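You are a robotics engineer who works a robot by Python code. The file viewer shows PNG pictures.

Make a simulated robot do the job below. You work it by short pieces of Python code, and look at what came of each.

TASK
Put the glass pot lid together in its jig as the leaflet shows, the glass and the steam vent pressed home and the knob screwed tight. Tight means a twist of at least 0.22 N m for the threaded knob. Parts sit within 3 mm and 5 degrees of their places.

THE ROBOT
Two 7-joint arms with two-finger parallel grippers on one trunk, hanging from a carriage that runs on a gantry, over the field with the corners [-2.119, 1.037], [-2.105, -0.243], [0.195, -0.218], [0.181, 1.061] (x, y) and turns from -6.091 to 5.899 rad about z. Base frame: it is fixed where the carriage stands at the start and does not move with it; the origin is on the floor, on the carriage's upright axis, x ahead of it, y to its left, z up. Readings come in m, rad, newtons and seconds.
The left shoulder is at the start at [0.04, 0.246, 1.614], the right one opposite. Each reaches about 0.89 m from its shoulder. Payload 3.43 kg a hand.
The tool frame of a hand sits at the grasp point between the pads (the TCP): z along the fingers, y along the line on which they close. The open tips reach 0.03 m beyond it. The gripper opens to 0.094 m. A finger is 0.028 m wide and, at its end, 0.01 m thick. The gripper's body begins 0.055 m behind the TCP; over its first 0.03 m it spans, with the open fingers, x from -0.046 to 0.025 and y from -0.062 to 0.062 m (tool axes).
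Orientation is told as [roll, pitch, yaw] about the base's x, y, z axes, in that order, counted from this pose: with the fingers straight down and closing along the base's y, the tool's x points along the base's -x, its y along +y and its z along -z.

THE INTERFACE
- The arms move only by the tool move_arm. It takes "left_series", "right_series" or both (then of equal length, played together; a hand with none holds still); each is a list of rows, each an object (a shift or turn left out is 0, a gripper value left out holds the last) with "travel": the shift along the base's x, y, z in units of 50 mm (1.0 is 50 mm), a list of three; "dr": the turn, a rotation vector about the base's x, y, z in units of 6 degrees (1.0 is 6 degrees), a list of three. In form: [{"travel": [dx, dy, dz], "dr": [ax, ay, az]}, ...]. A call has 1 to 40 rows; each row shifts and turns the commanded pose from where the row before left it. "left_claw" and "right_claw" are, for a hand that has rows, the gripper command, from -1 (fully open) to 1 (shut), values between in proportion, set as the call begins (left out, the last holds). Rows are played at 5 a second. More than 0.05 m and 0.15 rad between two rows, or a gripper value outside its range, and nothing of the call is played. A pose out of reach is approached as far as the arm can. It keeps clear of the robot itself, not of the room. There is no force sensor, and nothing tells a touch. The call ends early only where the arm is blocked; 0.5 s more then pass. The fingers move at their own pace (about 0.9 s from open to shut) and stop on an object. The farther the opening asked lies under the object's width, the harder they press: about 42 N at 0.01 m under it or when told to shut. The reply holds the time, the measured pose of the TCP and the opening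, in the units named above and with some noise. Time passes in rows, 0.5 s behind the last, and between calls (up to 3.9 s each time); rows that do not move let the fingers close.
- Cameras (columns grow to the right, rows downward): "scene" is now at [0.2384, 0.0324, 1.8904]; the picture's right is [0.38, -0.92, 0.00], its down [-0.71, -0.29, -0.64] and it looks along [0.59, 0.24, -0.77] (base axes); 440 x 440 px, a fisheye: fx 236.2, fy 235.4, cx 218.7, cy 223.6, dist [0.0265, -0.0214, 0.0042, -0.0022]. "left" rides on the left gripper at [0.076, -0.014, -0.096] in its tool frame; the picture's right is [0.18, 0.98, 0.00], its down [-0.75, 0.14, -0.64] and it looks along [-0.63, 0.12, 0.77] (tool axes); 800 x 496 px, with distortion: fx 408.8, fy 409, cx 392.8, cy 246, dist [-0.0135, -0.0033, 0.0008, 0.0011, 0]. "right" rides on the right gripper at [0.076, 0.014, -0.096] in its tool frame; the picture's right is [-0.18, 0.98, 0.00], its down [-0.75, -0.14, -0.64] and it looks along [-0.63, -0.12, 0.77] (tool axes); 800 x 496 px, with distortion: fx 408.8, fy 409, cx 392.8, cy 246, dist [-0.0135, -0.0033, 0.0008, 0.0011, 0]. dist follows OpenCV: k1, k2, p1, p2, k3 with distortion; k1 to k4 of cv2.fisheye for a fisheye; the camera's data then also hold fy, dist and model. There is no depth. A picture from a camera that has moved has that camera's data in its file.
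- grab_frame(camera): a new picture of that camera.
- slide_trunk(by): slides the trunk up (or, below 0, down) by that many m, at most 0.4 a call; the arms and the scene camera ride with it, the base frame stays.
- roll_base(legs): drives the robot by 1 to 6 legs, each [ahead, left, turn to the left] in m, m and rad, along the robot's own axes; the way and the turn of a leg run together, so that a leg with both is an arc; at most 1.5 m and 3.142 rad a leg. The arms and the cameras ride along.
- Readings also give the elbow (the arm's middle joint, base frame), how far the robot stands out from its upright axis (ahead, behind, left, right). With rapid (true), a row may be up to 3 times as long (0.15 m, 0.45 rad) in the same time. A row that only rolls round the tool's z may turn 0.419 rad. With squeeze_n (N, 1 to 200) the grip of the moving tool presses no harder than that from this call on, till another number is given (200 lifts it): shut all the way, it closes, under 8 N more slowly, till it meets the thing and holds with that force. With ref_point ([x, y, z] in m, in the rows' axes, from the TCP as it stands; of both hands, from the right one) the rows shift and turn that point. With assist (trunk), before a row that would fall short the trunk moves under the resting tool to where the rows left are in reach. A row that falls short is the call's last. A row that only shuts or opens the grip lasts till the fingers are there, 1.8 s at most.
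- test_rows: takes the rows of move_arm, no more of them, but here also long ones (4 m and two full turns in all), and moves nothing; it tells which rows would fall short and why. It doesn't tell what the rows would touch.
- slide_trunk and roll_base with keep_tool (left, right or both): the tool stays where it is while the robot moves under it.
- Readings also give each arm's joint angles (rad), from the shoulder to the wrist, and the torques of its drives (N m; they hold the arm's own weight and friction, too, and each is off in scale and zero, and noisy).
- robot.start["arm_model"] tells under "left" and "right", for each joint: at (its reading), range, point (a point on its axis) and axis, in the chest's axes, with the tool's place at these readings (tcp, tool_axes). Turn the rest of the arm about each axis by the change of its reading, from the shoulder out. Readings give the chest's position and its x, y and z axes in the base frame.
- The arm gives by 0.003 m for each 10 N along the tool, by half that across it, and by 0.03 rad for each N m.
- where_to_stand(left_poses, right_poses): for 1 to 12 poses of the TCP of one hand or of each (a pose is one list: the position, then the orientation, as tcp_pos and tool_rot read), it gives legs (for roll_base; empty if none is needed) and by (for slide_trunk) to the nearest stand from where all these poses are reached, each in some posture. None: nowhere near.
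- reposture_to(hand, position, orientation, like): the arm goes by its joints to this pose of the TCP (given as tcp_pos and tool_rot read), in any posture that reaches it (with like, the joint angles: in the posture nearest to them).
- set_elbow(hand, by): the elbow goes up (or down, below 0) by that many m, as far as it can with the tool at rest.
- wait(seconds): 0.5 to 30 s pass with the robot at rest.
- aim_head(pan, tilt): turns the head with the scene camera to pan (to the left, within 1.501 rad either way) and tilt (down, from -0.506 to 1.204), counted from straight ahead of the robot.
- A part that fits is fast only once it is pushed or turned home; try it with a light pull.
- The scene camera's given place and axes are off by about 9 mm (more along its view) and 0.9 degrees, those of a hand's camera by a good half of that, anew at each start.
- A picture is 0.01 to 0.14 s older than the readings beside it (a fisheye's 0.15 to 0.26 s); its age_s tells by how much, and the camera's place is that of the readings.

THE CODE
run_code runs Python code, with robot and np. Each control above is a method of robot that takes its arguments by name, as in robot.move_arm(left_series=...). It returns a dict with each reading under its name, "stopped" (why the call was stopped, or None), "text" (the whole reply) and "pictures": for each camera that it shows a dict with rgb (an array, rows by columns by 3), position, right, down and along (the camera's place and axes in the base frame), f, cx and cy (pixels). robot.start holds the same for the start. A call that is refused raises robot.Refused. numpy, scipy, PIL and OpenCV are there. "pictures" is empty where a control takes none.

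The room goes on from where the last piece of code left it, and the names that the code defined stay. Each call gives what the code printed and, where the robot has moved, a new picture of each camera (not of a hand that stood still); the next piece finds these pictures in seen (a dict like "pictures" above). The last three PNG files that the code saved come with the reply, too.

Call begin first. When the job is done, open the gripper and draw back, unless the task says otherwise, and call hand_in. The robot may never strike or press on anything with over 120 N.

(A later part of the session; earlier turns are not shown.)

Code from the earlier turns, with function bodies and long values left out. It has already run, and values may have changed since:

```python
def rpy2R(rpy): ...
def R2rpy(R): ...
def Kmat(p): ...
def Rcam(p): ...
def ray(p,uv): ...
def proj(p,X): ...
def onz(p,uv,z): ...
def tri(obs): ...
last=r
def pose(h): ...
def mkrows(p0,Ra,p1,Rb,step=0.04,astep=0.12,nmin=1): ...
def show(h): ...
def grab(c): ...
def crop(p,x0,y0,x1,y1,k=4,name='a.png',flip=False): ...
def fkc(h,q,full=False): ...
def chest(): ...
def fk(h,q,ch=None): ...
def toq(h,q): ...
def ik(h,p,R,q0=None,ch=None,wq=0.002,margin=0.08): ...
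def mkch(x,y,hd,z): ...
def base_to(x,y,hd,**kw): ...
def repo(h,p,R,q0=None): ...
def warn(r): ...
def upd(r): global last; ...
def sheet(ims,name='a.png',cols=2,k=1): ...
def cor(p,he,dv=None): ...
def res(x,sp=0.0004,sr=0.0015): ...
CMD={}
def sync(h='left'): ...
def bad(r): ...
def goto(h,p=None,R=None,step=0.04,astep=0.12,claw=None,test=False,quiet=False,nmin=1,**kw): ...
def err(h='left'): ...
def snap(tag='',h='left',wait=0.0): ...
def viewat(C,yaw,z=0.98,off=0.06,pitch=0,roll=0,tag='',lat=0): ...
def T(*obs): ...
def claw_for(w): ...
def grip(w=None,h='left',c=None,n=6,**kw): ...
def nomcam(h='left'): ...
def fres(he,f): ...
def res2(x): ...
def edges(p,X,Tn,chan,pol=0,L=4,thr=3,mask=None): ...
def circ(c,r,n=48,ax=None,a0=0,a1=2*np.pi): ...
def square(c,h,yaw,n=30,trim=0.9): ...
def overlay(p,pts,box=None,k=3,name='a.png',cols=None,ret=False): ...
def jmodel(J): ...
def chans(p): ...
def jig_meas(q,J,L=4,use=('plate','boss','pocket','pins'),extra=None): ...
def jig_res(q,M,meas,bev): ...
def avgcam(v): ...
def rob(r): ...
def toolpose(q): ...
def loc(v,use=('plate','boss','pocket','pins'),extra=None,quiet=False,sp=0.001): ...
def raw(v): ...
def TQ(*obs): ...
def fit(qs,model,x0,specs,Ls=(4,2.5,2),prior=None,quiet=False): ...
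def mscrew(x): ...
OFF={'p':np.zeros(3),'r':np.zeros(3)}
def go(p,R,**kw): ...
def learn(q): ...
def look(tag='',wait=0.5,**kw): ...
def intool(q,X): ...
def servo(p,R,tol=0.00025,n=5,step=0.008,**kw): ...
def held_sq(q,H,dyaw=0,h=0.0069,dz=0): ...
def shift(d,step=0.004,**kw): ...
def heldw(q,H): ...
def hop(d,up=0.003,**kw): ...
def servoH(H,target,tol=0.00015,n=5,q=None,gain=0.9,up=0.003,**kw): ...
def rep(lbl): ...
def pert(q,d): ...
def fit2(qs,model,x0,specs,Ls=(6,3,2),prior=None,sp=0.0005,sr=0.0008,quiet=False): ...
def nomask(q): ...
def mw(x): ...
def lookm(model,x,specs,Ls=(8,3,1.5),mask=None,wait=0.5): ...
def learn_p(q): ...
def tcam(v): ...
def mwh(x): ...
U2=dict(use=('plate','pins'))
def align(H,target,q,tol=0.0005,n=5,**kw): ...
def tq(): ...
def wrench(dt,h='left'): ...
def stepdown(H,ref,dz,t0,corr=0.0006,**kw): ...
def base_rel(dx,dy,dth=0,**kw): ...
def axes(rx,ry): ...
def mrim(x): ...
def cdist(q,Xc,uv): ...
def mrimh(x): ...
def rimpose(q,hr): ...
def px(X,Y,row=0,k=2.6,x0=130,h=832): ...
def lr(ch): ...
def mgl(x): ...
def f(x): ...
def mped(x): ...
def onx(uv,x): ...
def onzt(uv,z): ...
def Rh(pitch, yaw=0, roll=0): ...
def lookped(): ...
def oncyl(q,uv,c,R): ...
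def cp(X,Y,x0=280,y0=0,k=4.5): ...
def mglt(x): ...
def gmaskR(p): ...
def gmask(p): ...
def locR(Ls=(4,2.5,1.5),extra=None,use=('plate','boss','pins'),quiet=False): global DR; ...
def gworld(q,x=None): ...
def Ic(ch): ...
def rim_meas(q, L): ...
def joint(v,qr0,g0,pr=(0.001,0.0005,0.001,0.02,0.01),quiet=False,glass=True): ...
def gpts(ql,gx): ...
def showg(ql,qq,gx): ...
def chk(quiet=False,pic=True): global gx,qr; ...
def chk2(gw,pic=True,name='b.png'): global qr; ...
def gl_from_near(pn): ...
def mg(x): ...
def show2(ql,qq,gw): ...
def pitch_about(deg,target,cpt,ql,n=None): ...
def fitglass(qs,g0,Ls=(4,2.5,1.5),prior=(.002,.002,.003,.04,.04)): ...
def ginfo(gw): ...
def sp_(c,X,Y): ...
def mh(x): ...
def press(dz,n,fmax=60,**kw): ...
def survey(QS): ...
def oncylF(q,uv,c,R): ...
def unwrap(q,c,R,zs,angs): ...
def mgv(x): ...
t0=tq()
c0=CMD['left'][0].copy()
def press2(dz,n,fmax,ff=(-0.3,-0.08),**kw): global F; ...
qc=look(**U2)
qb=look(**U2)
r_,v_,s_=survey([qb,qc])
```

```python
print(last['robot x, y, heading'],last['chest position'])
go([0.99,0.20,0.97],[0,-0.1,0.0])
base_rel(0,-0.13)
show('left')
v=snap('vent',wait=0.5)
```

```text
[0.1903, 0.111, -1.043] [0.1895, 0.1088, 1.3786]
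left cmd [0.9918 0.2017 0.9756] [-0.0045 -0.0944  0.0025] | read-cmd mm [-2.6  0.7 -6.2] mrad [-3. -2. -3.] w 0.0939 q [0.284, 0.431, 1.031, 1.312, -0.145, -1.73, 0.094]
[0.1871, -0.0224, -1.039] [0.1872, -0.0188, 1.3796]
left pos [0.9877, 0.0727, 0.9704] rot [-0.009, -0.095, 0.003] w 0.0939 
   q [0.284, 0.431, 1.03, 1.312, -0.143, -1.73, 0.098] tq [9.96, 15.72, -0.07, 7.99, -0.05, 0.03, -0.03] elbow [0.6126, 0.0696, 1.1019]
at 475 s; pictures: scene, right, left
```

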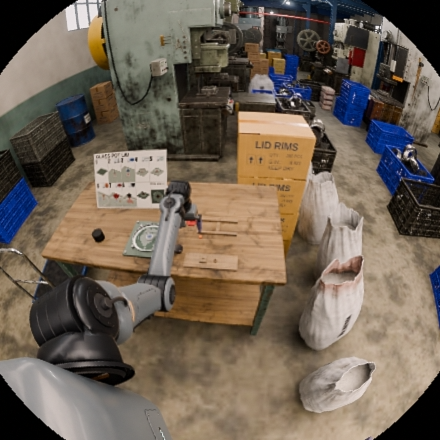

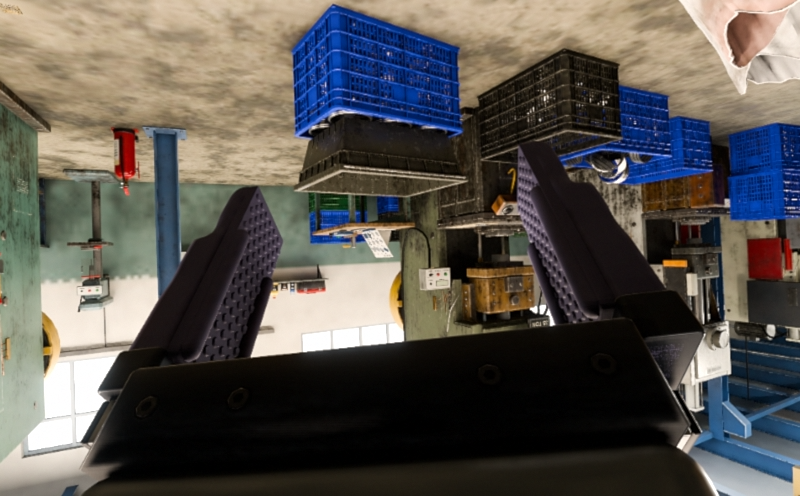

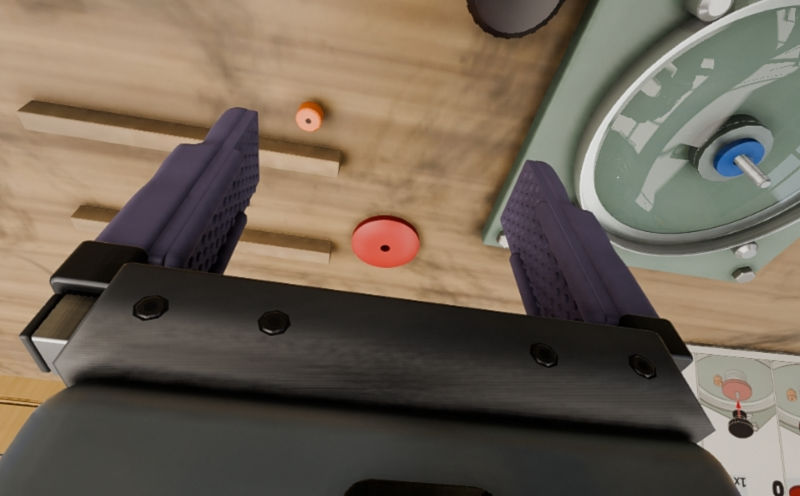

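```python
q=raw(v); print(onz(q,[308,121],0.866), onz(q,[385,248],0.858))
QV=[]
for p,r in [([1.005,0.03,0.925],[0,0,0]),([1.012,0.02,0.925],[0,0,1.1]),([1.012,0.045,0.925],[0,0,-1.1]),([0.975,0.02,0.925],[0,-0.55,0])]:
    goto('left',p,r); QV.append(raw(snap('vent',wait=0.5)))
ims=[]
for q in QV:
    c=proj(q,[1.0215,0.031,0.859]).astype(int); print(c)
    c[1]=max(c[1],45)
    ims.append(overlay(q,[],(c[0]-45,c[1]-45,c[0]+45,c[1]+45),k=6,ret=True))
sheet(ims,cols=2)
```

```text
[1.0213 0.0307 0.866 ] [1.1171 0.09   0.858 ]
left cmd [1.005 0.03  0.925] [0. 0. 0.] | read-cmd mm [ 1.1  1.2 -0.2] mrad [ 4.  3. -1.] w 0.0939 q [0.386, 0.515, 0.888, 0.998, -0.105, -1.634, 0.157]
left cmd [1.012 0.02  0.925] [0.  0.  1.1] | read-cmd mm [ 0.8  1.2 -0.6] mrad [ 3.  3. -4.] w 0.0939 q [0.464, 0.525, 0.766, 0.906, 0.431, -1.6, 0.808]
left cmd [1.012 0.045 0.925] [ 0.   0.  -1.1] | read-cmd mm [ 1.1  0.4 -2. ] mrad [ 4. -7. -0.] w 0.0939 q [0.384, 0.604, 0.953, 0.88, -0.613, -1.58, -0.52]
left cmd [0.975 0.02  0.925] [ 0.   -0.55  0.  ] | read-cmd mm [-0.4 -0.1 -0.7] mrad [-3. -2.  0.] w 0.0939 q [0.042, 0.22, 0.843, 1.553, -0.005, -1.204, 0.223]
[382 159]
[378 153]
[385 163]
[412 128]
at 487 s; pictures: scene, left, a.png
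```

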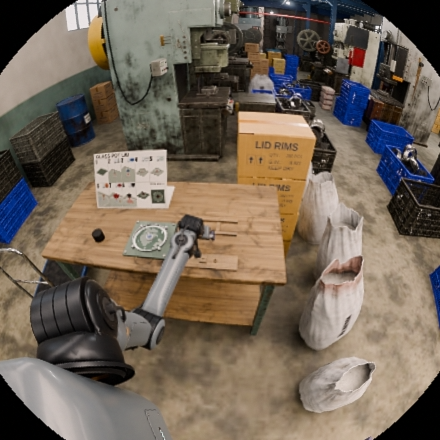

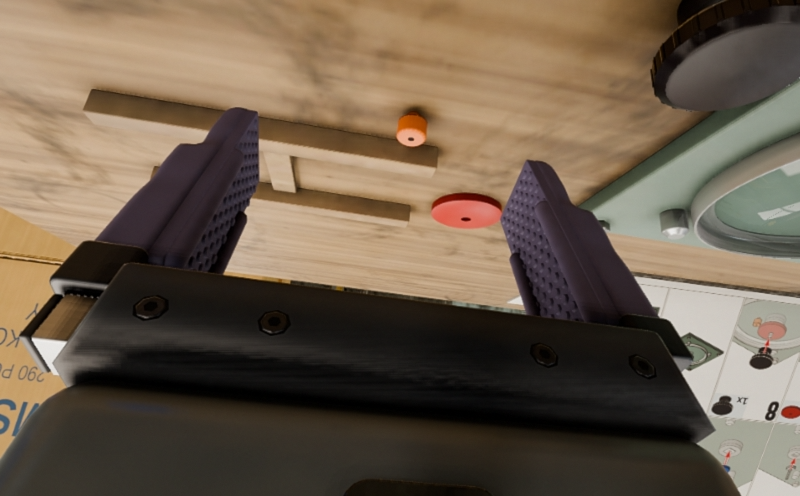

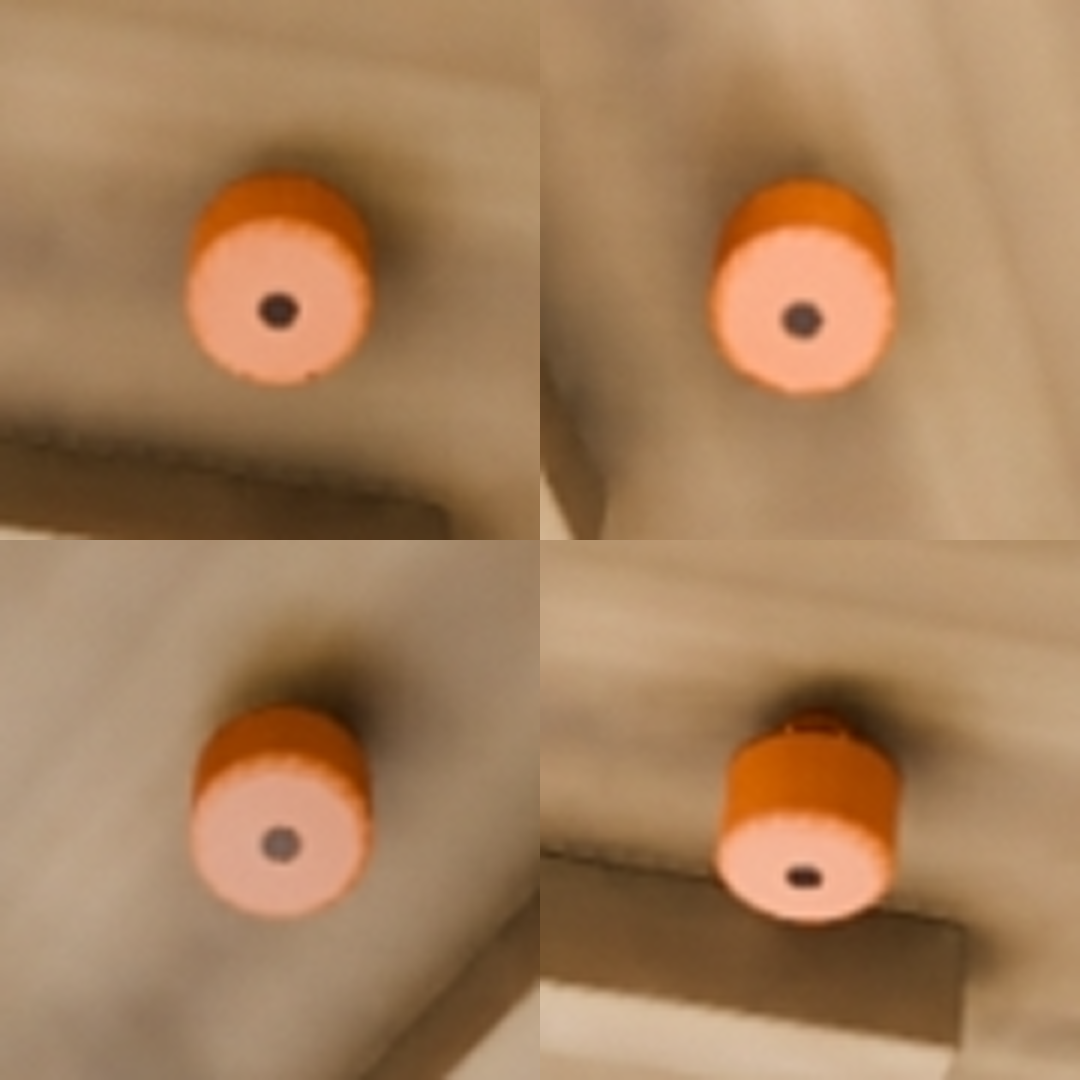

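```python
def dot(q,uv,r=5):
    x,y=int(round(uv[0])),int(round(uv[1])); I=q['rgb'][y-r:y+r+1,x-r:x+r+1,0].astype(float)
    w=np.clip(np.percentile(I,85)-I-15,0,None); yy,xx=np.mgrid[-r:r+1,-r:r+1]; w*=(xx**2+yy**2<=r*r+1)
    return np.array([x+(w*xx).sum()/w.sum(),y+(w*yy).sum()/w.sum()])
cs=[(382,159),(378,153),(385,163),(412,128)]; px=[(279,311),(802-540,320),(281,844-540),(803-540,877-540)]
obs=[]
for q,c,p in zip(QV,cs,px):
    u=np.array(c)-45+(np.array(p)+0.5)/6-0.5; u=dot(q,u); obs.append((q,u))
X,e=tri(obs); print(X,e)
def mv(x): # x,y,ztop,R,h,rdot,dz of edge
    return dict(d=circ(x[:3],x[5],12),t=circ([x[0],x[1],x[2]-x[6]],x[3],36),b=circ([x[0],x[1],x[2]-x[4]],x[3],36))
sat=lambda ch: ch['R']-ch['G']
VS=dict(d=('R',1,8,None),t=(sat,-1,5,lambda c:c<-0.2),b=(sat,-1,5,lambda c:c>0.3))
xv,QVf=fit2(QV,mv,[*X,0.0065,0.008,0.0014,0.0008],VS,Ls=(3,2,1.5),sp=0.001,sr=0.001)
ims=[]
for q in QVf:
    c=proj(q,[1.0215,0.031,0.859]).astype(int); M=mv(xv)
    ims.append(overlay(q,[M['t'][0],M['b'][0],M['d'][0],circ([xv[0],xv[1],0.8503],0.003,16)[0]],(c[0]-30,c[1]-30,c[0]+30,c[1]+30),k=9,ret=True))
sheet(ims,cols=2)
```

```text
[1.0221 0.0313 0.864 ] [array([-0.2,  0.6]), array([ 1.3, -0.9]), array([0.8, 1.3]), array([ 1. , -0.5])]
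fit [1.02208 0.03124 0.86404 0.00691 0.00874 0.00139 0.00043] sd [0.76 0.53 1.11 0.08 0.16 0.04 0.14] n 193 rms 0.25
at 487 s; pictures: a.png
```

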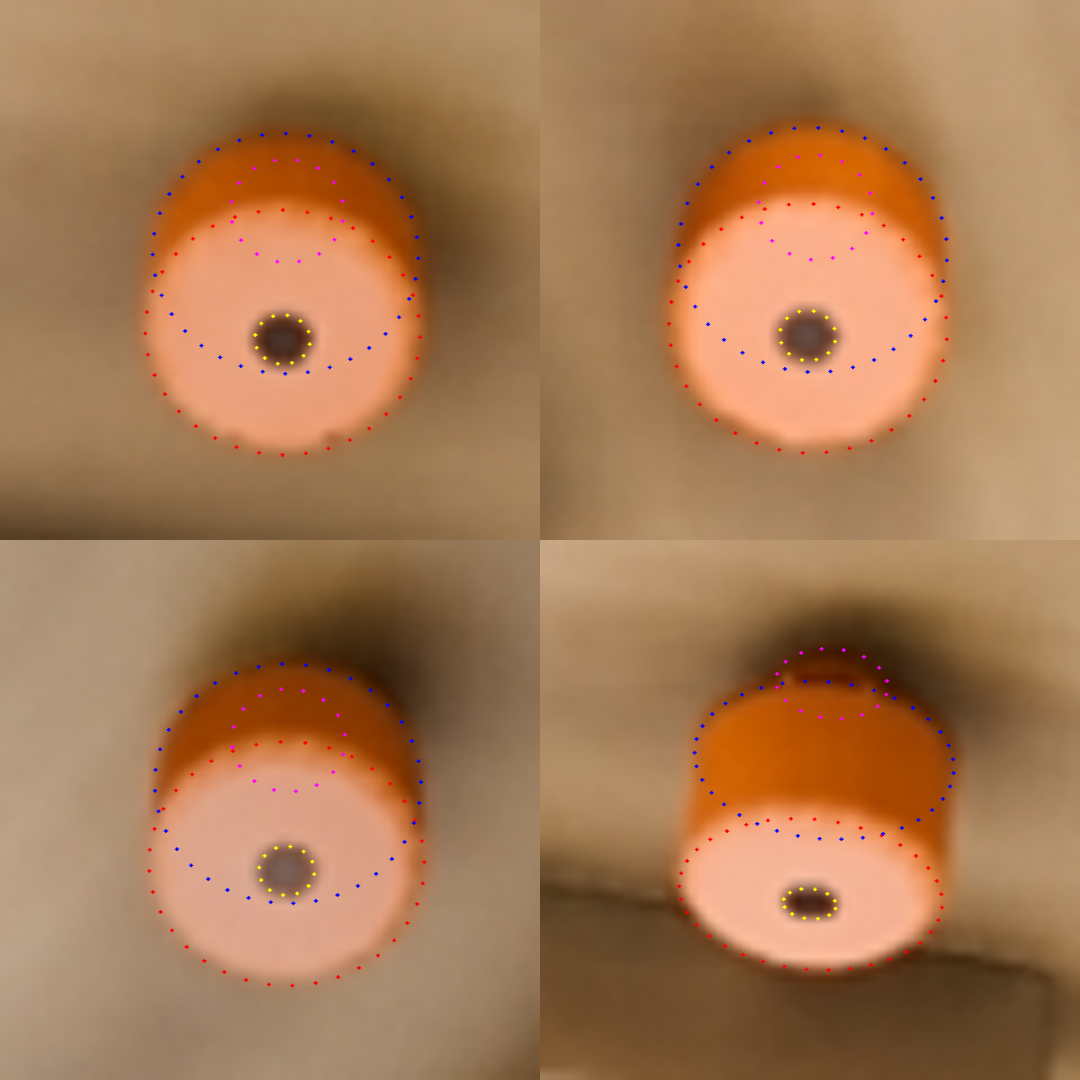

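```python
q=QVf[3]
print('batten base near end',onz(q,[439,147],0.8503),'top',onz(q,[435,171],0.865),'far end base',onz(q,[92,89],0.8503))
q=QVf[0]; crop(q,280,100,520,260,k=5)
goto('left',[1.015,0.031,0.92],[0,0,0]); grip(w=0.026)
q=lookm(mv,xv,VS,Ls=(8,3,1.5)); print(q['T'][0],R2rpy(q['T'][1]),OFF)
go([xv[0]-0.001,xv[1],0.903],[0,0,0],step=0.01)
q=lookm(mv,xv,VS,Ls=(8,3,1.5)); print(q['T'][0],R2rpy(q['T'][1]),OFF)
```

```text
batten base near end [1.0454 0.0507 0.8503] top [1.0458 0.0496 0.865 ] far end base [ 1.0485 -0.128   0.8503]
left cmd [1.015 0.031 0.92 ] [0. 0. 0.] | read-cmd mm [-0.8 -0.1  0.7] mrad [ 1. -1. -3.] w 0.0939 q [0.407, 0.541, 0.873, 0.932, -0.093, -1.595, 0.143]
width 0.0259
[1.0145 0.0311 0.9206] [ 0.0019  0.0007 -0.0036] {'p': array([ 0.0005, -0.0001, -0.0006]), 'r': array([0., 0., 0.])}
left cmd [1.0216 0.0312 0.9024] [0. 0. 0.] | read-cmd mm [ 0.7 -1.1  1.3] mrad [ 1.  1. -3.] w 0.0259 q [0.436, 0.574, 0.85, 0.815, -0.087, -1.52, 0.141]
[1.0207 0.0308 0.9038] [ 0.0027  0.0006 -0.0028] {'p': array([ 0.0008,  0.0004, -0.0014]), 'r': array([0., 0., 0.])}
at 492 s; pictures: scene, left, a.png
```

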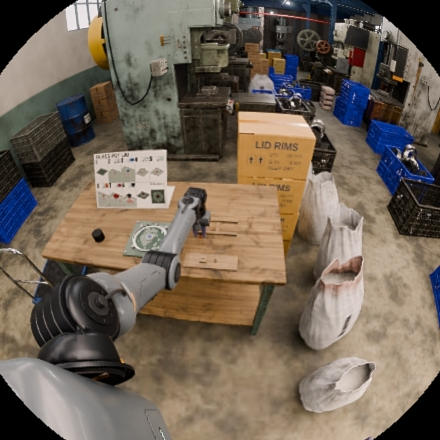

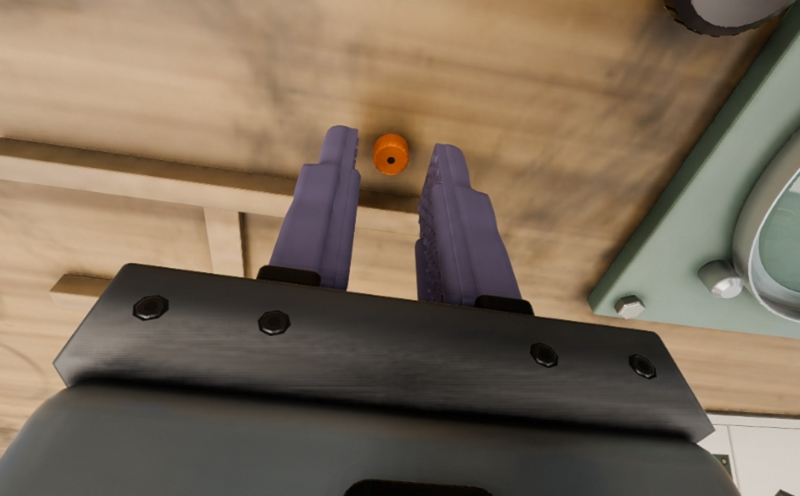

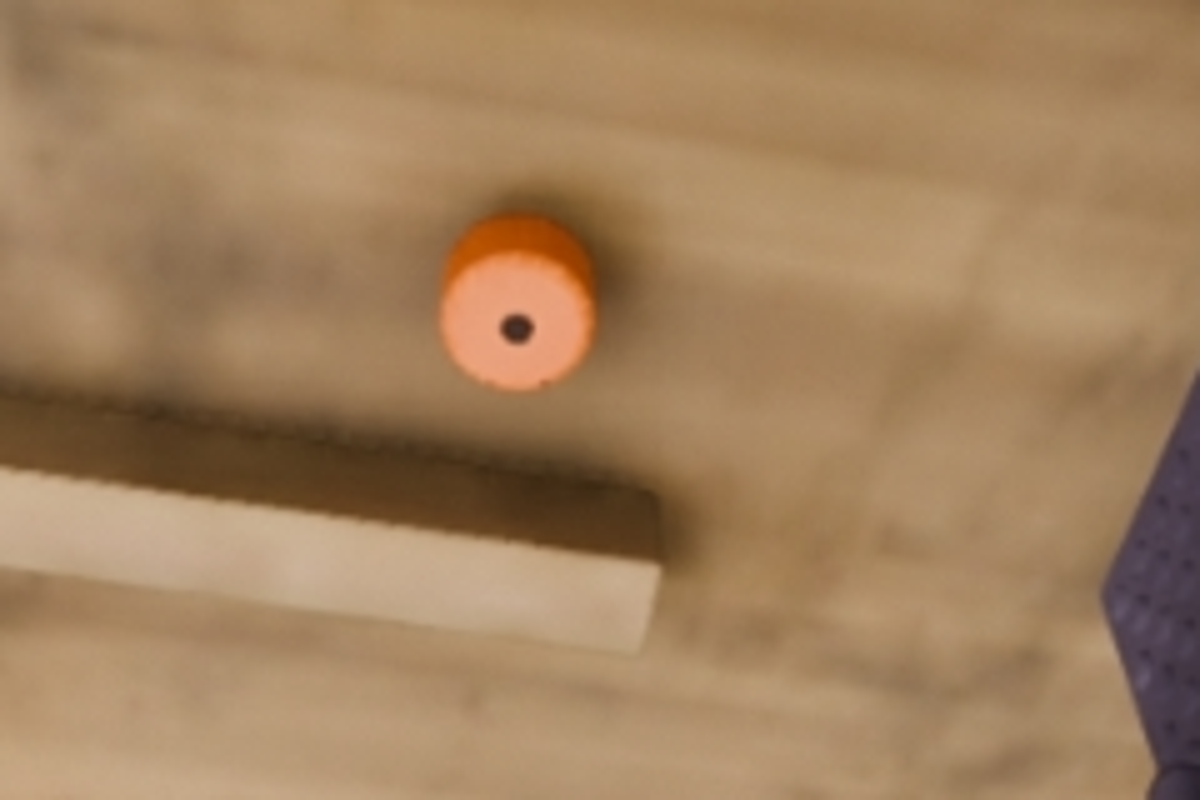

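```python
def alignm(model,x,specs,tgt,tol=0.0004,n=5,**kw):
    tgt=np.array(tgt)
    for i in range(n):
        q=lookm(model,x,specs,**kw); e=q['T'][0]-tgt
        print(' err mm',(e*1000).round(2),'deg',np.degrees(R2rpy(q['T'][1])).round(2),'true-cmd',((q['T'][0]-q['cmd'][0])*1000).round(2))
        if (np.abs(e[:2]).max()<tol and abs(e[2])<0.0006) or i==n-1: break
        d=-e.copy(); d[np.abs(e)<tol]*=0.5; shift(d)
    return q
go([xv[0],xv[1],0.892],[0,0,0],step=0.005)
q=alignm(mv,xv,VS,[xv[0],xv[1],0.887],mask='none')
M=mv(xv); c=proj(q,xv[:3]).astype(int); overlay(q,[M['t'][0],M['b'][0],M['d'][0]],(c[0]-70,c[1]-60,c[0]+70,c[1]+50),k=7)
```

```text
left cmd [1.0229 0.0317 0.8906] [0. 0. 0.] | read-cmd mm [-1.4  0.5 -0.4] mrad [ 1.  1. -3.] w 0.0259 q [0.447, 0.586, 0.843, 0.757, -0.084, -1.477, 0.14]
 err mm [-0.45  0.3   5.84] deg [ 0.12  0.02 -0.17] true-cmd [-1.29 -0.12  2.24]
 err mm [ 0.26  0.46 -1.05] deg [ 0.08  0.02 -0.21] true-cmd [-1.03  0.19  1.19]
 err mm [ 0.69  0.45 -1.08] deg [ 0.13  0.05 -0.19] true-cmd [-0.47  0.64  0.11]
 err mm [-0.57 -0.71  0.47] deg [ 0.07 -0.02 -0.18] true-cmd [-1.04 -0.07  0.58]
 err mm [-0.46 -0.2  -0.1 ] deg [ 0.07 -0.08 -0.18] true-cmd [-1.5  -0.27  0.48]
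at 498 s; pictures: scene, left, a.png
```

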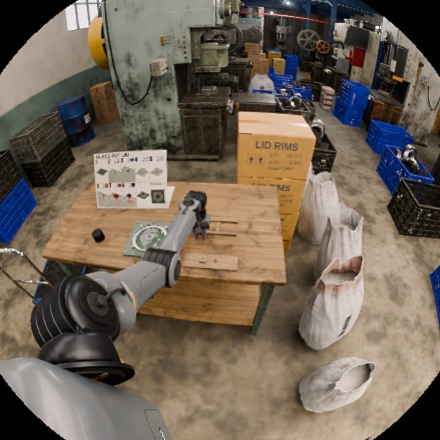

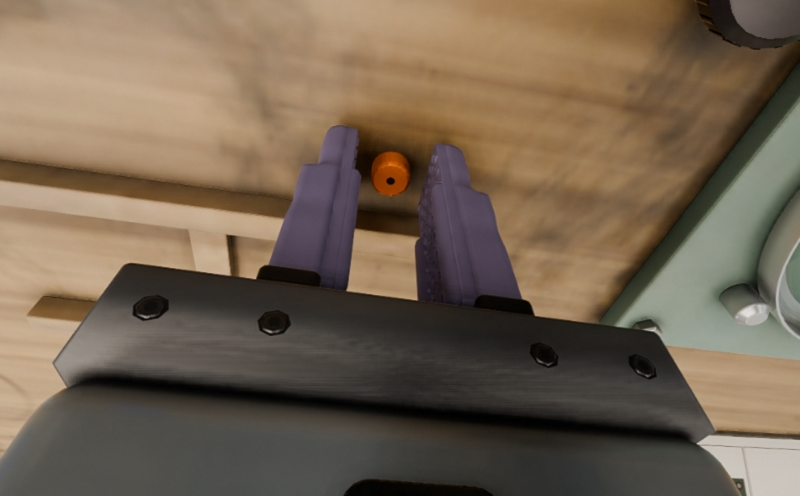

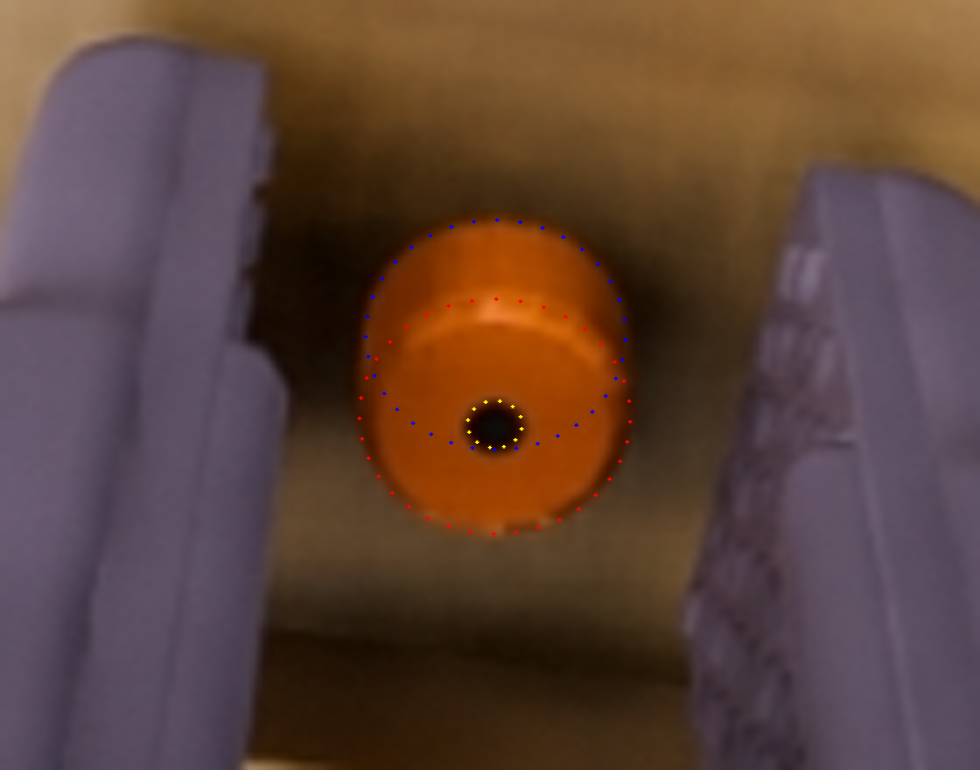

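```python
qpre=q; Hpre=intool(q,xv[:3]); print('pre',Hpre)
grip(w=0.018,n=4); grip(c=1,n=8,squeeze_n=15); grip(c=1,n=4,squeeze_n=200)
q1=raw(snap('vh',wait=0.5))
shift([0,0,0.004],step=0.002); shift([0,0,0.04],step=0.015)
q2=raw(snap('vh',wait=0.5)); print(last['left_grip_width'])
ims=[]
for qq in (qpre,q1,q2):
    qt=tcam(qq); c=proj(qt,Hpre).astype(int)
    ims.append(overlay(qt,[circ(Hpre,0.0014,12)[0],circ(Hpre+[0,0,0.00874],0.00691,30)[0],circ(Hpre+[0,0,0.00043],0.00691,30)[0]],(c[0]-35,c[1]-45,c[0]+35,c[1]+35),k=7,ret=True))
sheet(ims,cols=3)
```

```text
pre [-0.0004  0.0002  0.0229]
width 0.0177
width 0.0129
width 0.0125
0.0125
at 506 s; pictures: scene, left, a.png
```

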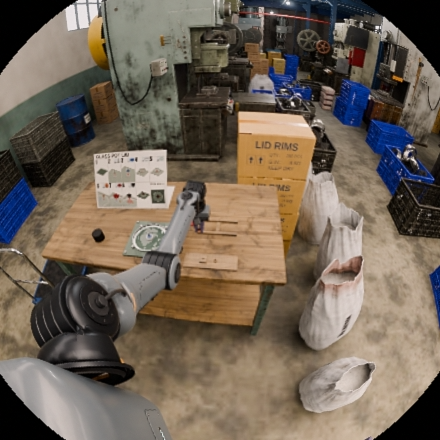

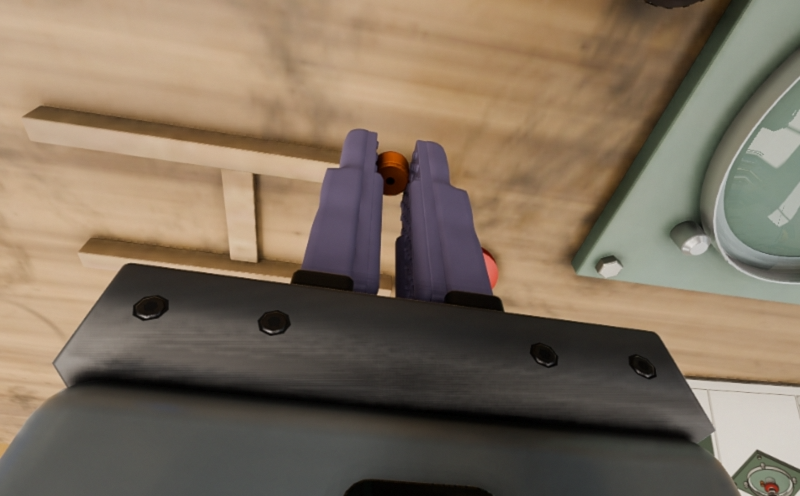

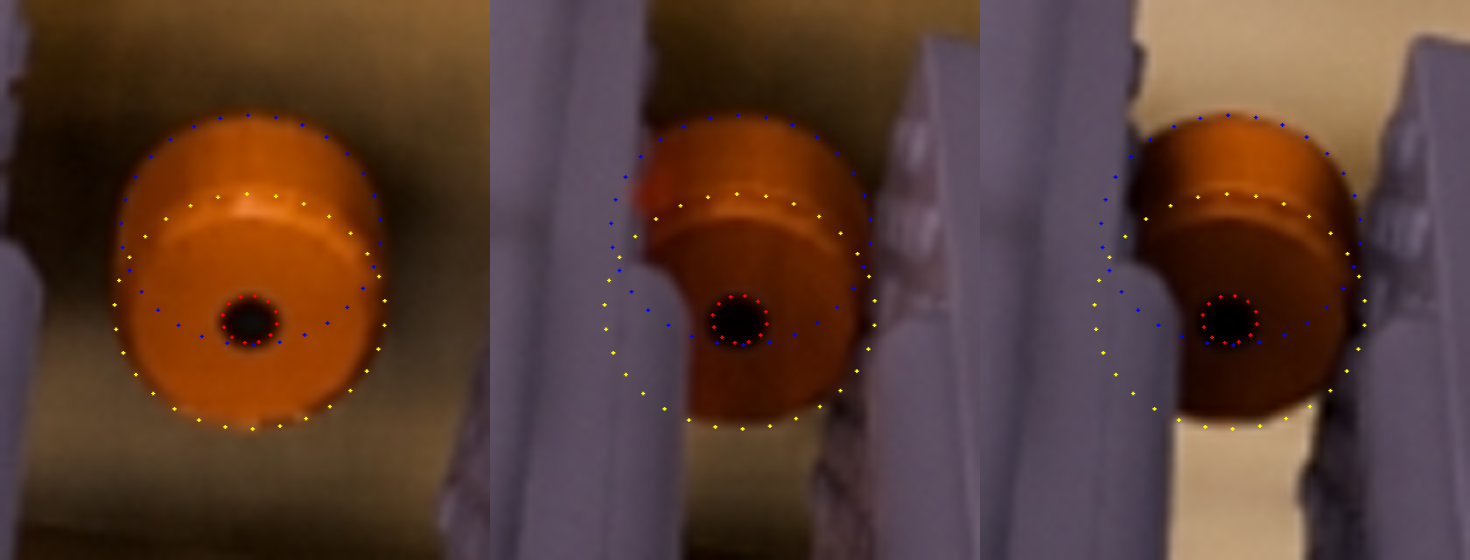

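```python
HV=np.array([-0.0004,0.0001,0.0366])
OFF['p']=np.zeros(3); OFF['r']=np.zeros(3)
go([1.01,0.08,0.945],[0,0,0]); go([0.975,0.218,0.94],[0,0,0])
q=look(**U2); qA=q
vv,_=fit2([q],mh,v_,dict(h=('I',1,2,None)),Ls=(4,3,1.5),sp=1e-4,sr=2e-4,prior=[.003,.003,.0001,.0001])
c=proj(q,v_[:3]).astype(int); overlay(q,[mh(v_)['h'][0]],(c[0]-60,c[1]-80,c[0]+60,c[1]+40),k=8)
print(v_)
```

```text
left cmd [1.01  0.08  0.945] [0. 0. 0.] | read-cmd mm [0.8 0.2 0.4] mrad [ 1. -1. -5.] w 0.0125 q [0.349, 0.552, 0.983, 1.035, -0.12, -1.677, 0.079]
left cmd [0.975 0.218 0.94 ] [0. 0. 0.] | read-cmd mm [ 3.3  0.1 -1.4] mrad [ 3. -1. -3.] w 0.0125 q [0.175, 0.567, 1.292, 1.101, -0.192, -1.691, -0.106]
loc d [-0.8 -0.  -0.3  0.4  0.6  0.1] n [60, 0, 21] rms 0.22 TCP [0.9771 0.2178 0.9381] [ 0.0022 -0.0002 -0.0034]
fit [0.989   0.2262  0.88162 0.00339] sd [0.29 0.22 0.1  0.1 ] n 15 rms 0.49
[0.9898 0.2232 0.8816 0.0034]
at 509 s; pictures: scene, left, a.png
```

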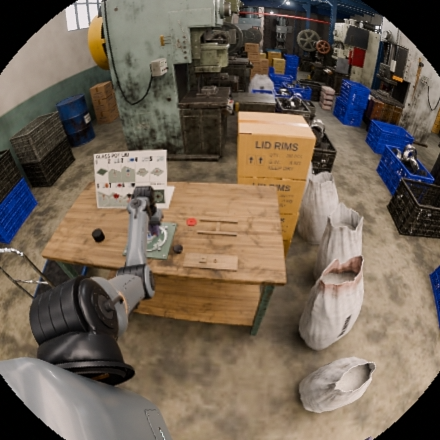

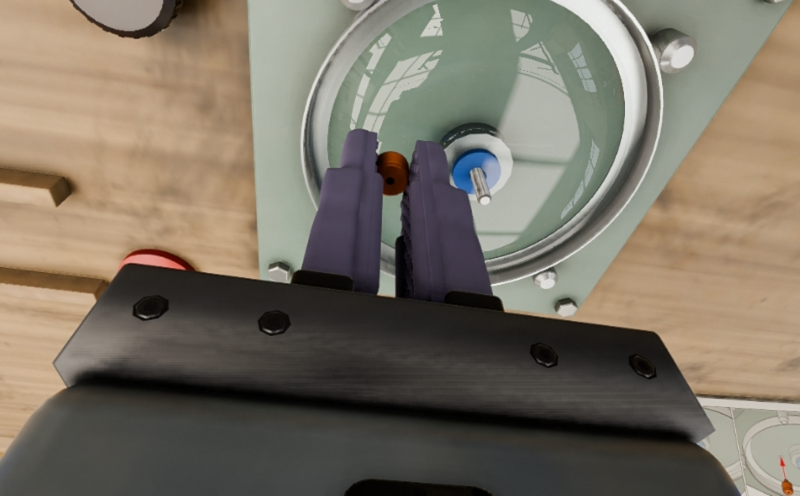

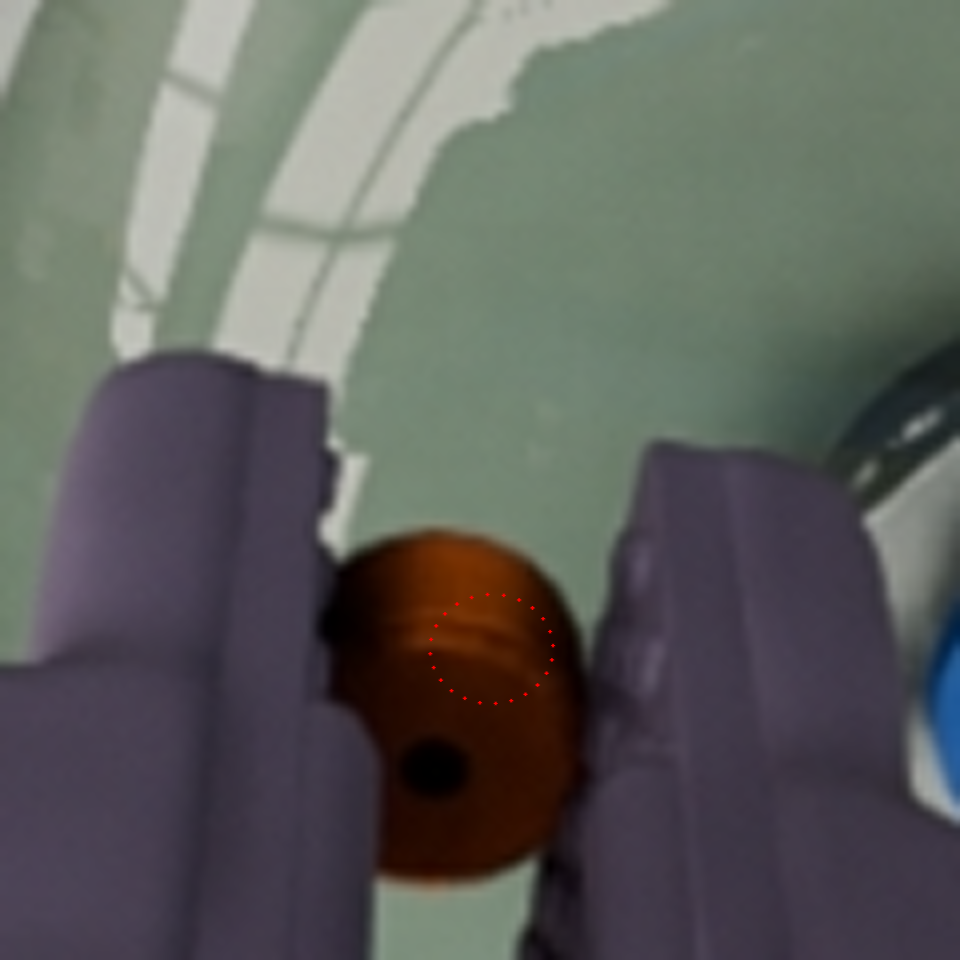

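```python
tg=np.array([v_[0],v_[1],0.8817])
go(tg+[0,0,0.0366+0.014]-np.array([0.0004,0.0001,0]),[0,0,0],step=0.01)
q=look(**U2); print(heldw(q,HV)-tg)
c=proj(q,v_[:3]).astype(int)
a=overlay(q,[mh(v_)['h'][0][::2]],(c[0]-40,c[1]-30,c[0]+40,c[1]+60),k=9,ret=True)
b=overlay(q,[],(c[0]-40,c[1]-30,c[0]+40,c[1]+60),k=9,ret=True); b=np.clip((b.astype(float)-np.median(b[:300],axis=(0,1)))*5+128,0,255).astype(np.uint8)
sheet([a,b])
```

```text
left cmd [0.9873 0.2233 0.9342] [-0.0022  0.0002  0.0034] | read-cmd mm [ 0.7 -1.5 -1.6] mrad [ 4. -0.  3.] w 0.0125 q [0.183, 0.613, 1.279, 1.009, -0.183, -1.646, -0.105]
loc d [ 0.5  0.3 -0.5  0.6  0.   0.4] n [57, 0, 23] rms 0.22 TCP [0.9882 0.2228 0.9322] [ 0.0025 -0.0003  0.0052]
[-0.0013 -0.0002  0.0139]
at 510 s; pictures: scene, left, a.png
```

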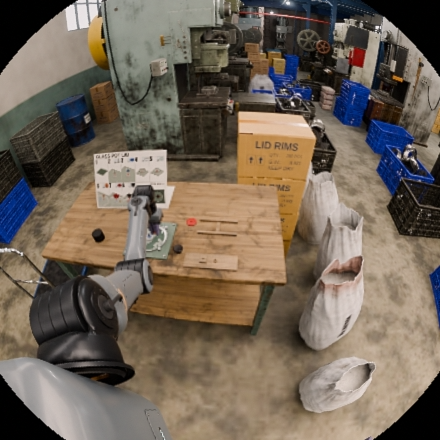

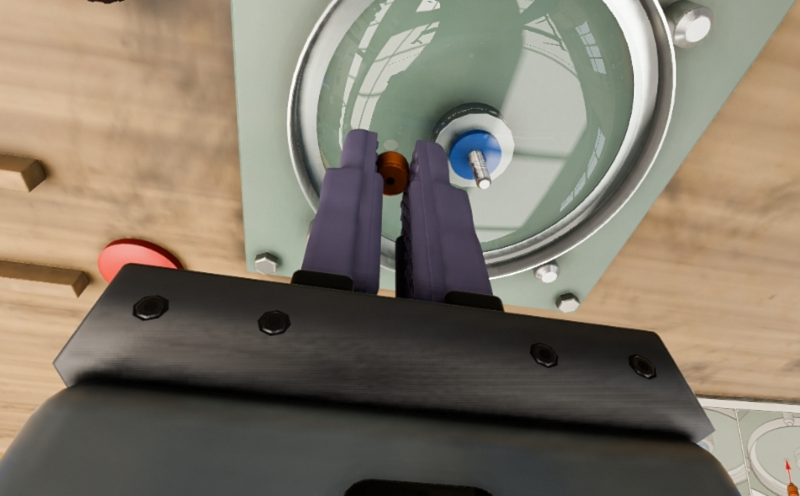

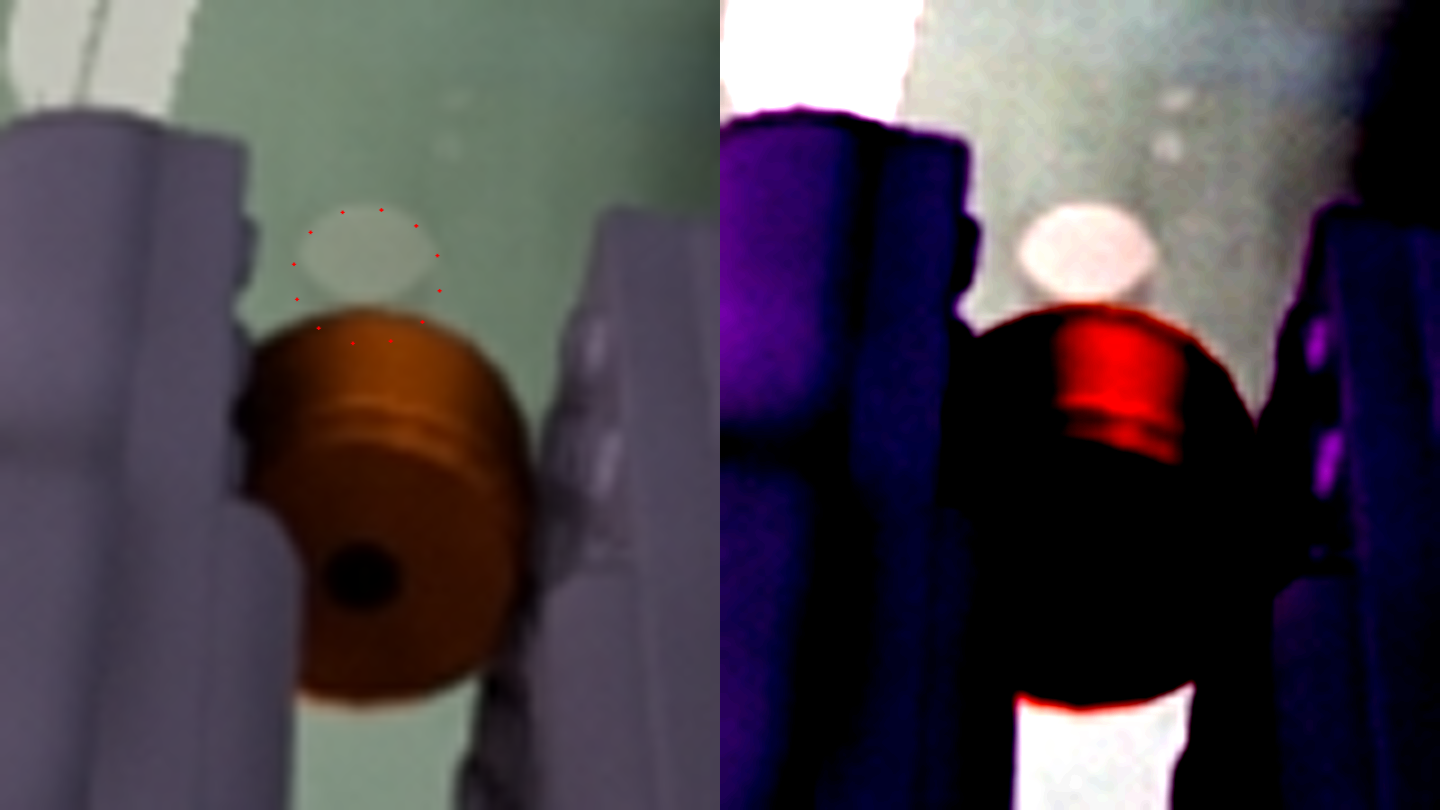

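```python
tg=np.array([v_[0]-0.0001,v_[1],0.8817])
shift([0.0013,0.0002,-0.0115]); q=look(quiet=True,**U2)
q=align(HV,tg+[0,0,0.0015],q,tol=0.0003,n=7,**U2)
t0=tq(); off0=q['T'][0]-q['cmd'][0]
```

```text
err mm [-0.22  0.43  1.92] deg [0.15 0.02 0.3 ] true-cmd [ 0.49 -0.04 -0.96]
 err mm [-0.33  0.31  0.1 ] deg [0.18 0.   0.31] true-cmd [ 0.27  0.25 -0.86]
 err mm [-0.3   0.27  0.07] deg [0.18 0.01 0.32] true-cmd [-0.03  0.52 -0.84]
 err mm [-0.29  0.27  0.09] deg [0.18 0.01 0.32] true-cmd [-0.33  0.66 -0.79]
at 514 s; pictures: scene, left
```

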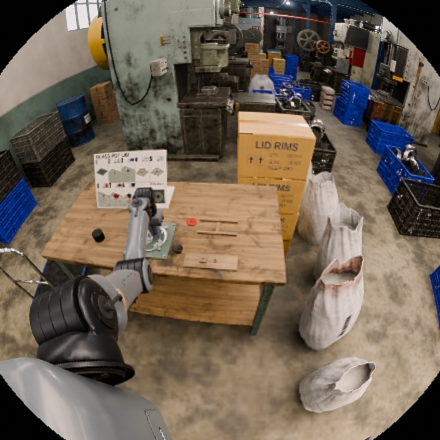

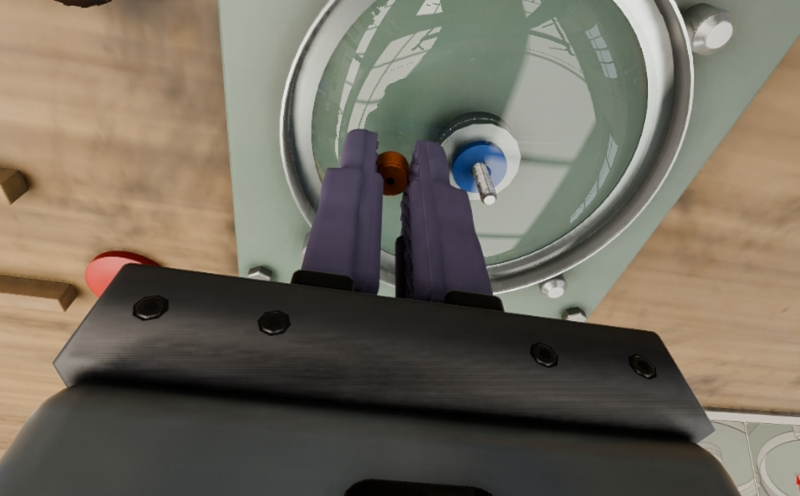

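```python
def step(d,H,ref,**kw):
    shift(d); q=loc(snap('p',wait=0.5),quiet=True,**kw); e=heldw(q,H)-ref; g=q['T'][0]-q['cmd'][0]-off0
    print(' e',(e*1000).round(2),'give',(g*1000).round(2),'F',wrench(tq()-t0)[:3].round(1),'w',last['left_grip_width']); return q,e,g
for i in range(4):
    q,e,g=step([0,0,-0.001],HV,tg,**U2)
    if g[2]>0.0015: break
```

```text
e [-0.29  0.28  1.59] give [0.   0.01 1.  ] F [ 0.  -0.1 -0. ] w 0.0125
 e [-0.31  0.3  -0.1 ] give [-0.01  0.04  0.31] F [ 0.4 -0.3  0. ] w 0.0125
 e [-0.07  0.26 -0.94] give [0.23 0.05 0.48] F [ 2.   0.4 -0.6] w 0.0125
 e [-0.    0.17 -1.85] give [ 0.24 -0.11  0.56] F [ 1.4 -0.1 -0.3] w 0.0125
at 518 s; pictures: scene, left
```

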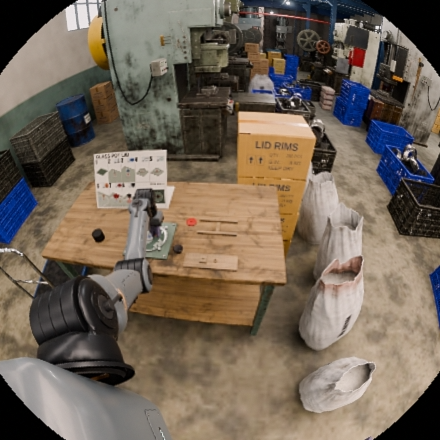

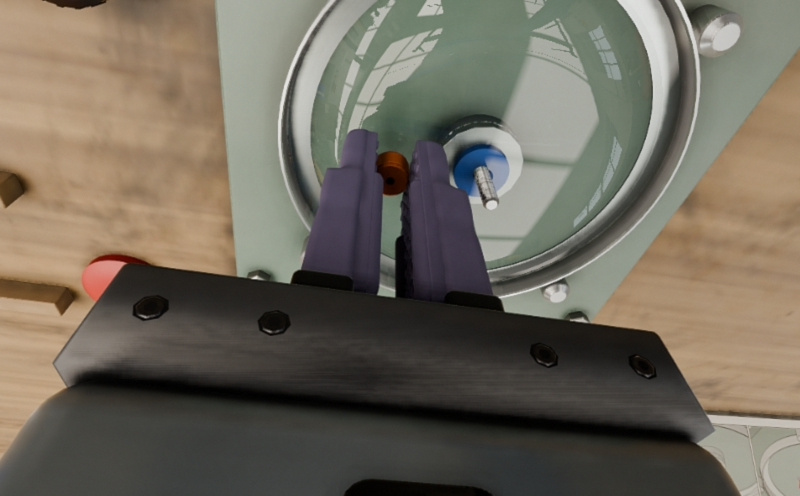

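```python
d0=dot(q,proj(tcam(q),Hpre),r=5); print(d0)
for i in range(10):
    F=wrench(tq()-t0)
    q,e,g=step([-0.0003*(F[2]>3),0,-0.001],HV,tg,**U2); print('    dot',(dot(q,d0,r=5)-d0).round(2))
    if wrench(tq()-t0)[2]>14: break
```

```text
[389.6412 180.6697]
 e [ 0.05  0.26 -2.79] give [0.31 0.01 0.62] F [ 0.7 -0.1 -0.5] w 0.0125
    dot [ 0.08 -0.01]
 e [ 0.11  0.26 -4.5 ] give [ 0.4   0.02 -0.09] F [ 0.4  0.1 -0.3] w 0.0125
    dot [0.1  0.03]
 e [-0.75  0.03 -5.17] give [-0.52 -0.2   0.24] F [ 0.9 -0.3  0.3] w 0.0125
    dot [0.09 0.05]
 e [-0.88 -0.04 -6.08] give [-0.69 -0.27  0.33] F [ 2.8 -0.2  0.5] w 0.0125
    dot [ 0.11 -0.01]
 e [-0.88 -0.06 -6.14] give [-0.69 -0.28  1.28] F [3.  0.2 1.4] w 0.0125
    dot [ 0.08 -0.05]
 e [-0.14 -0.02 -6.  ] give [ 0.03 -0.25  2.41] F [ 2.8 -0.2  3.5] w 0.0125
    dot [0.11 0.01]
 e [-0.12 -0.02 -6.01] give [ 0.36 -0.25  3.4 ] F [ 1.  -0.8  7.4] w 0.0125
    dot [ 0.01 -0.08]
 e [-0.13 -0.02 -6.05] give [ 0.67 -0.24  4.36] F [ 0.1 -1.3  9.3] w 0.0125
    dot [ 0.09 -0.04]
 e [-0.12 -0.03 -6.12] give [ 1.   -0.25  5.29] F [-1.1 -1.6 11.7] w 0.0125
    dot [ 0.03 -0.01]
 e [-0.15 -0.04 -6.06] give [ 1.21 -0.26  6.35] F [-0.2 -1.9 12.9] w 0.0125
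    dot [ 0.15 -0.03]
at 527 s; pictures: scene, left
```

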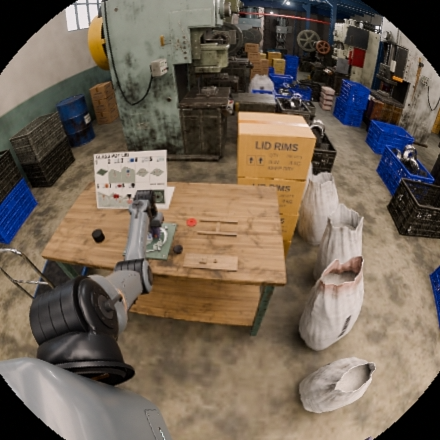

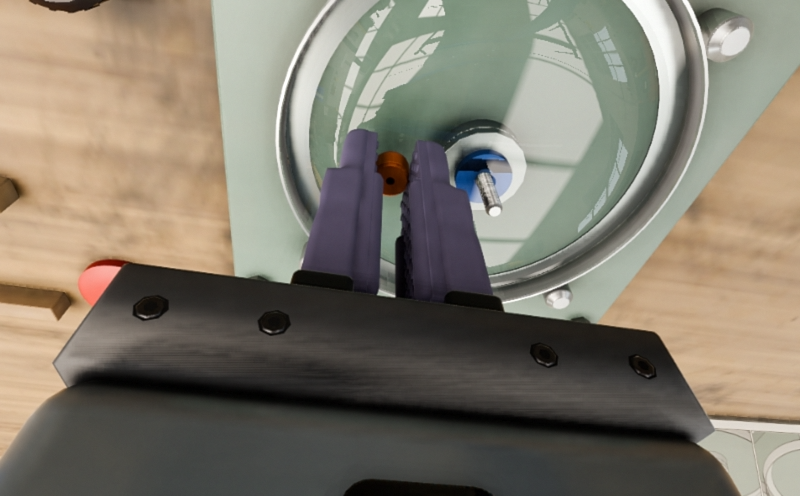

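```python
q,e,g=step([0.001,0.0002,0.0057],HV,tg,**U2)
grip(w=0.022,n=5)
shift([0,0,0.012]); q0v=look(**U2)
shift([0,0,0.02],step=0.01); grip(c=-1)
go([0.98,0.235,0.945],[0,0,-1.3]); qc=look(**U2)
go([0.975,0.205,0.95],[0,0,1.2]); qb=look(**U2)
X0=np.array([v_[0],v_[1],0.8915]); obs=[(qq,dot(qq,dot(qq,proj(qq,X0),r=6))) for qq in (q0v,qc,qb)]
X,e=tri(obs); print(X,e)
xw,_=fit2([q0v,qc,qb],mv,[*X,*xv[3:]],VS,Ls=(3,2,1.5),sp=1e-4,sr=2e-4)
ims=[]
for qq in (q0v,qc,qb):
    c=proj(qq,X0-[0,0,0.004]).astype(int); M=mv(xw)
    ims.append(overlay(qq,[M['t'][0][::2],M['b'][0][::2],M['d'][0]],(c[0]-30,c[1]-35,c[0]+30,c[1]+30),k=9,ret=True))
sheet(ims,cols=3)
```

```text
e [-0.32 -0.08 -6.03] give [-0.02 -0.47  0.68] F [ 3.6 -1.7  1. ] w 0.0125
width 0.0227
loc d [-0.5 -0.3  0.5  0.3  0.  -0.2] n [53, 0, 17] rms 0.20 TCP [0.9885 0.2235 0.9233] [0.0005 0.004  0.0048]
width 0.094
left cmd [0.9807 0.2343 0.9461] [ 0.003  -0.0036 -1.3014] | read-cmd mm [-0.7  0.8 -0.6] mrad [-1. -3. -6.] w 0.094 q [0.166, 0.67, 1.429, 0.962, -0.806, -1.67, -0.923]
loc d [-0.3 -0.  -0.  -0.5  0.4  1.3] n [67, 0, 18] rms 0.17 TCP [0.9796 0.2355 0.9459] [ 0.0067 -0.0054 -1.3053]
left cmd [0.9761 0.2038 0.9503] [0.0041 0.0007 1.2039] | read-cmd mm [-1.1  0.6  0.5] mrad [-4.  5.  1.] w 0.094 q [0.182, 0.567, 1.126, 1.133, 0.398, -1.742, 0.656]
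loc d [-0.4 -0.2 -0.5 -0.3  0.4  0.8] n [27, 19, 15] rms 0.29 TCP [0.9746 0.2032 0.9498] [0.0071 0.0058 1.2011]
[0.9894 0.2233 0.8905] [array([0.3, 0. ]), array([0.1, 0.2]), array([ 0. , -0.2])]
fit [0.98943 0.2233  0.89052 0.00688 0.00895 0.00143 0.00079] sd [0.09 0.07 0.18 0.09 0.25 0.04 0.22] n 145 rms 0.26
at 544 s; pictures: scene, left, a.png
```

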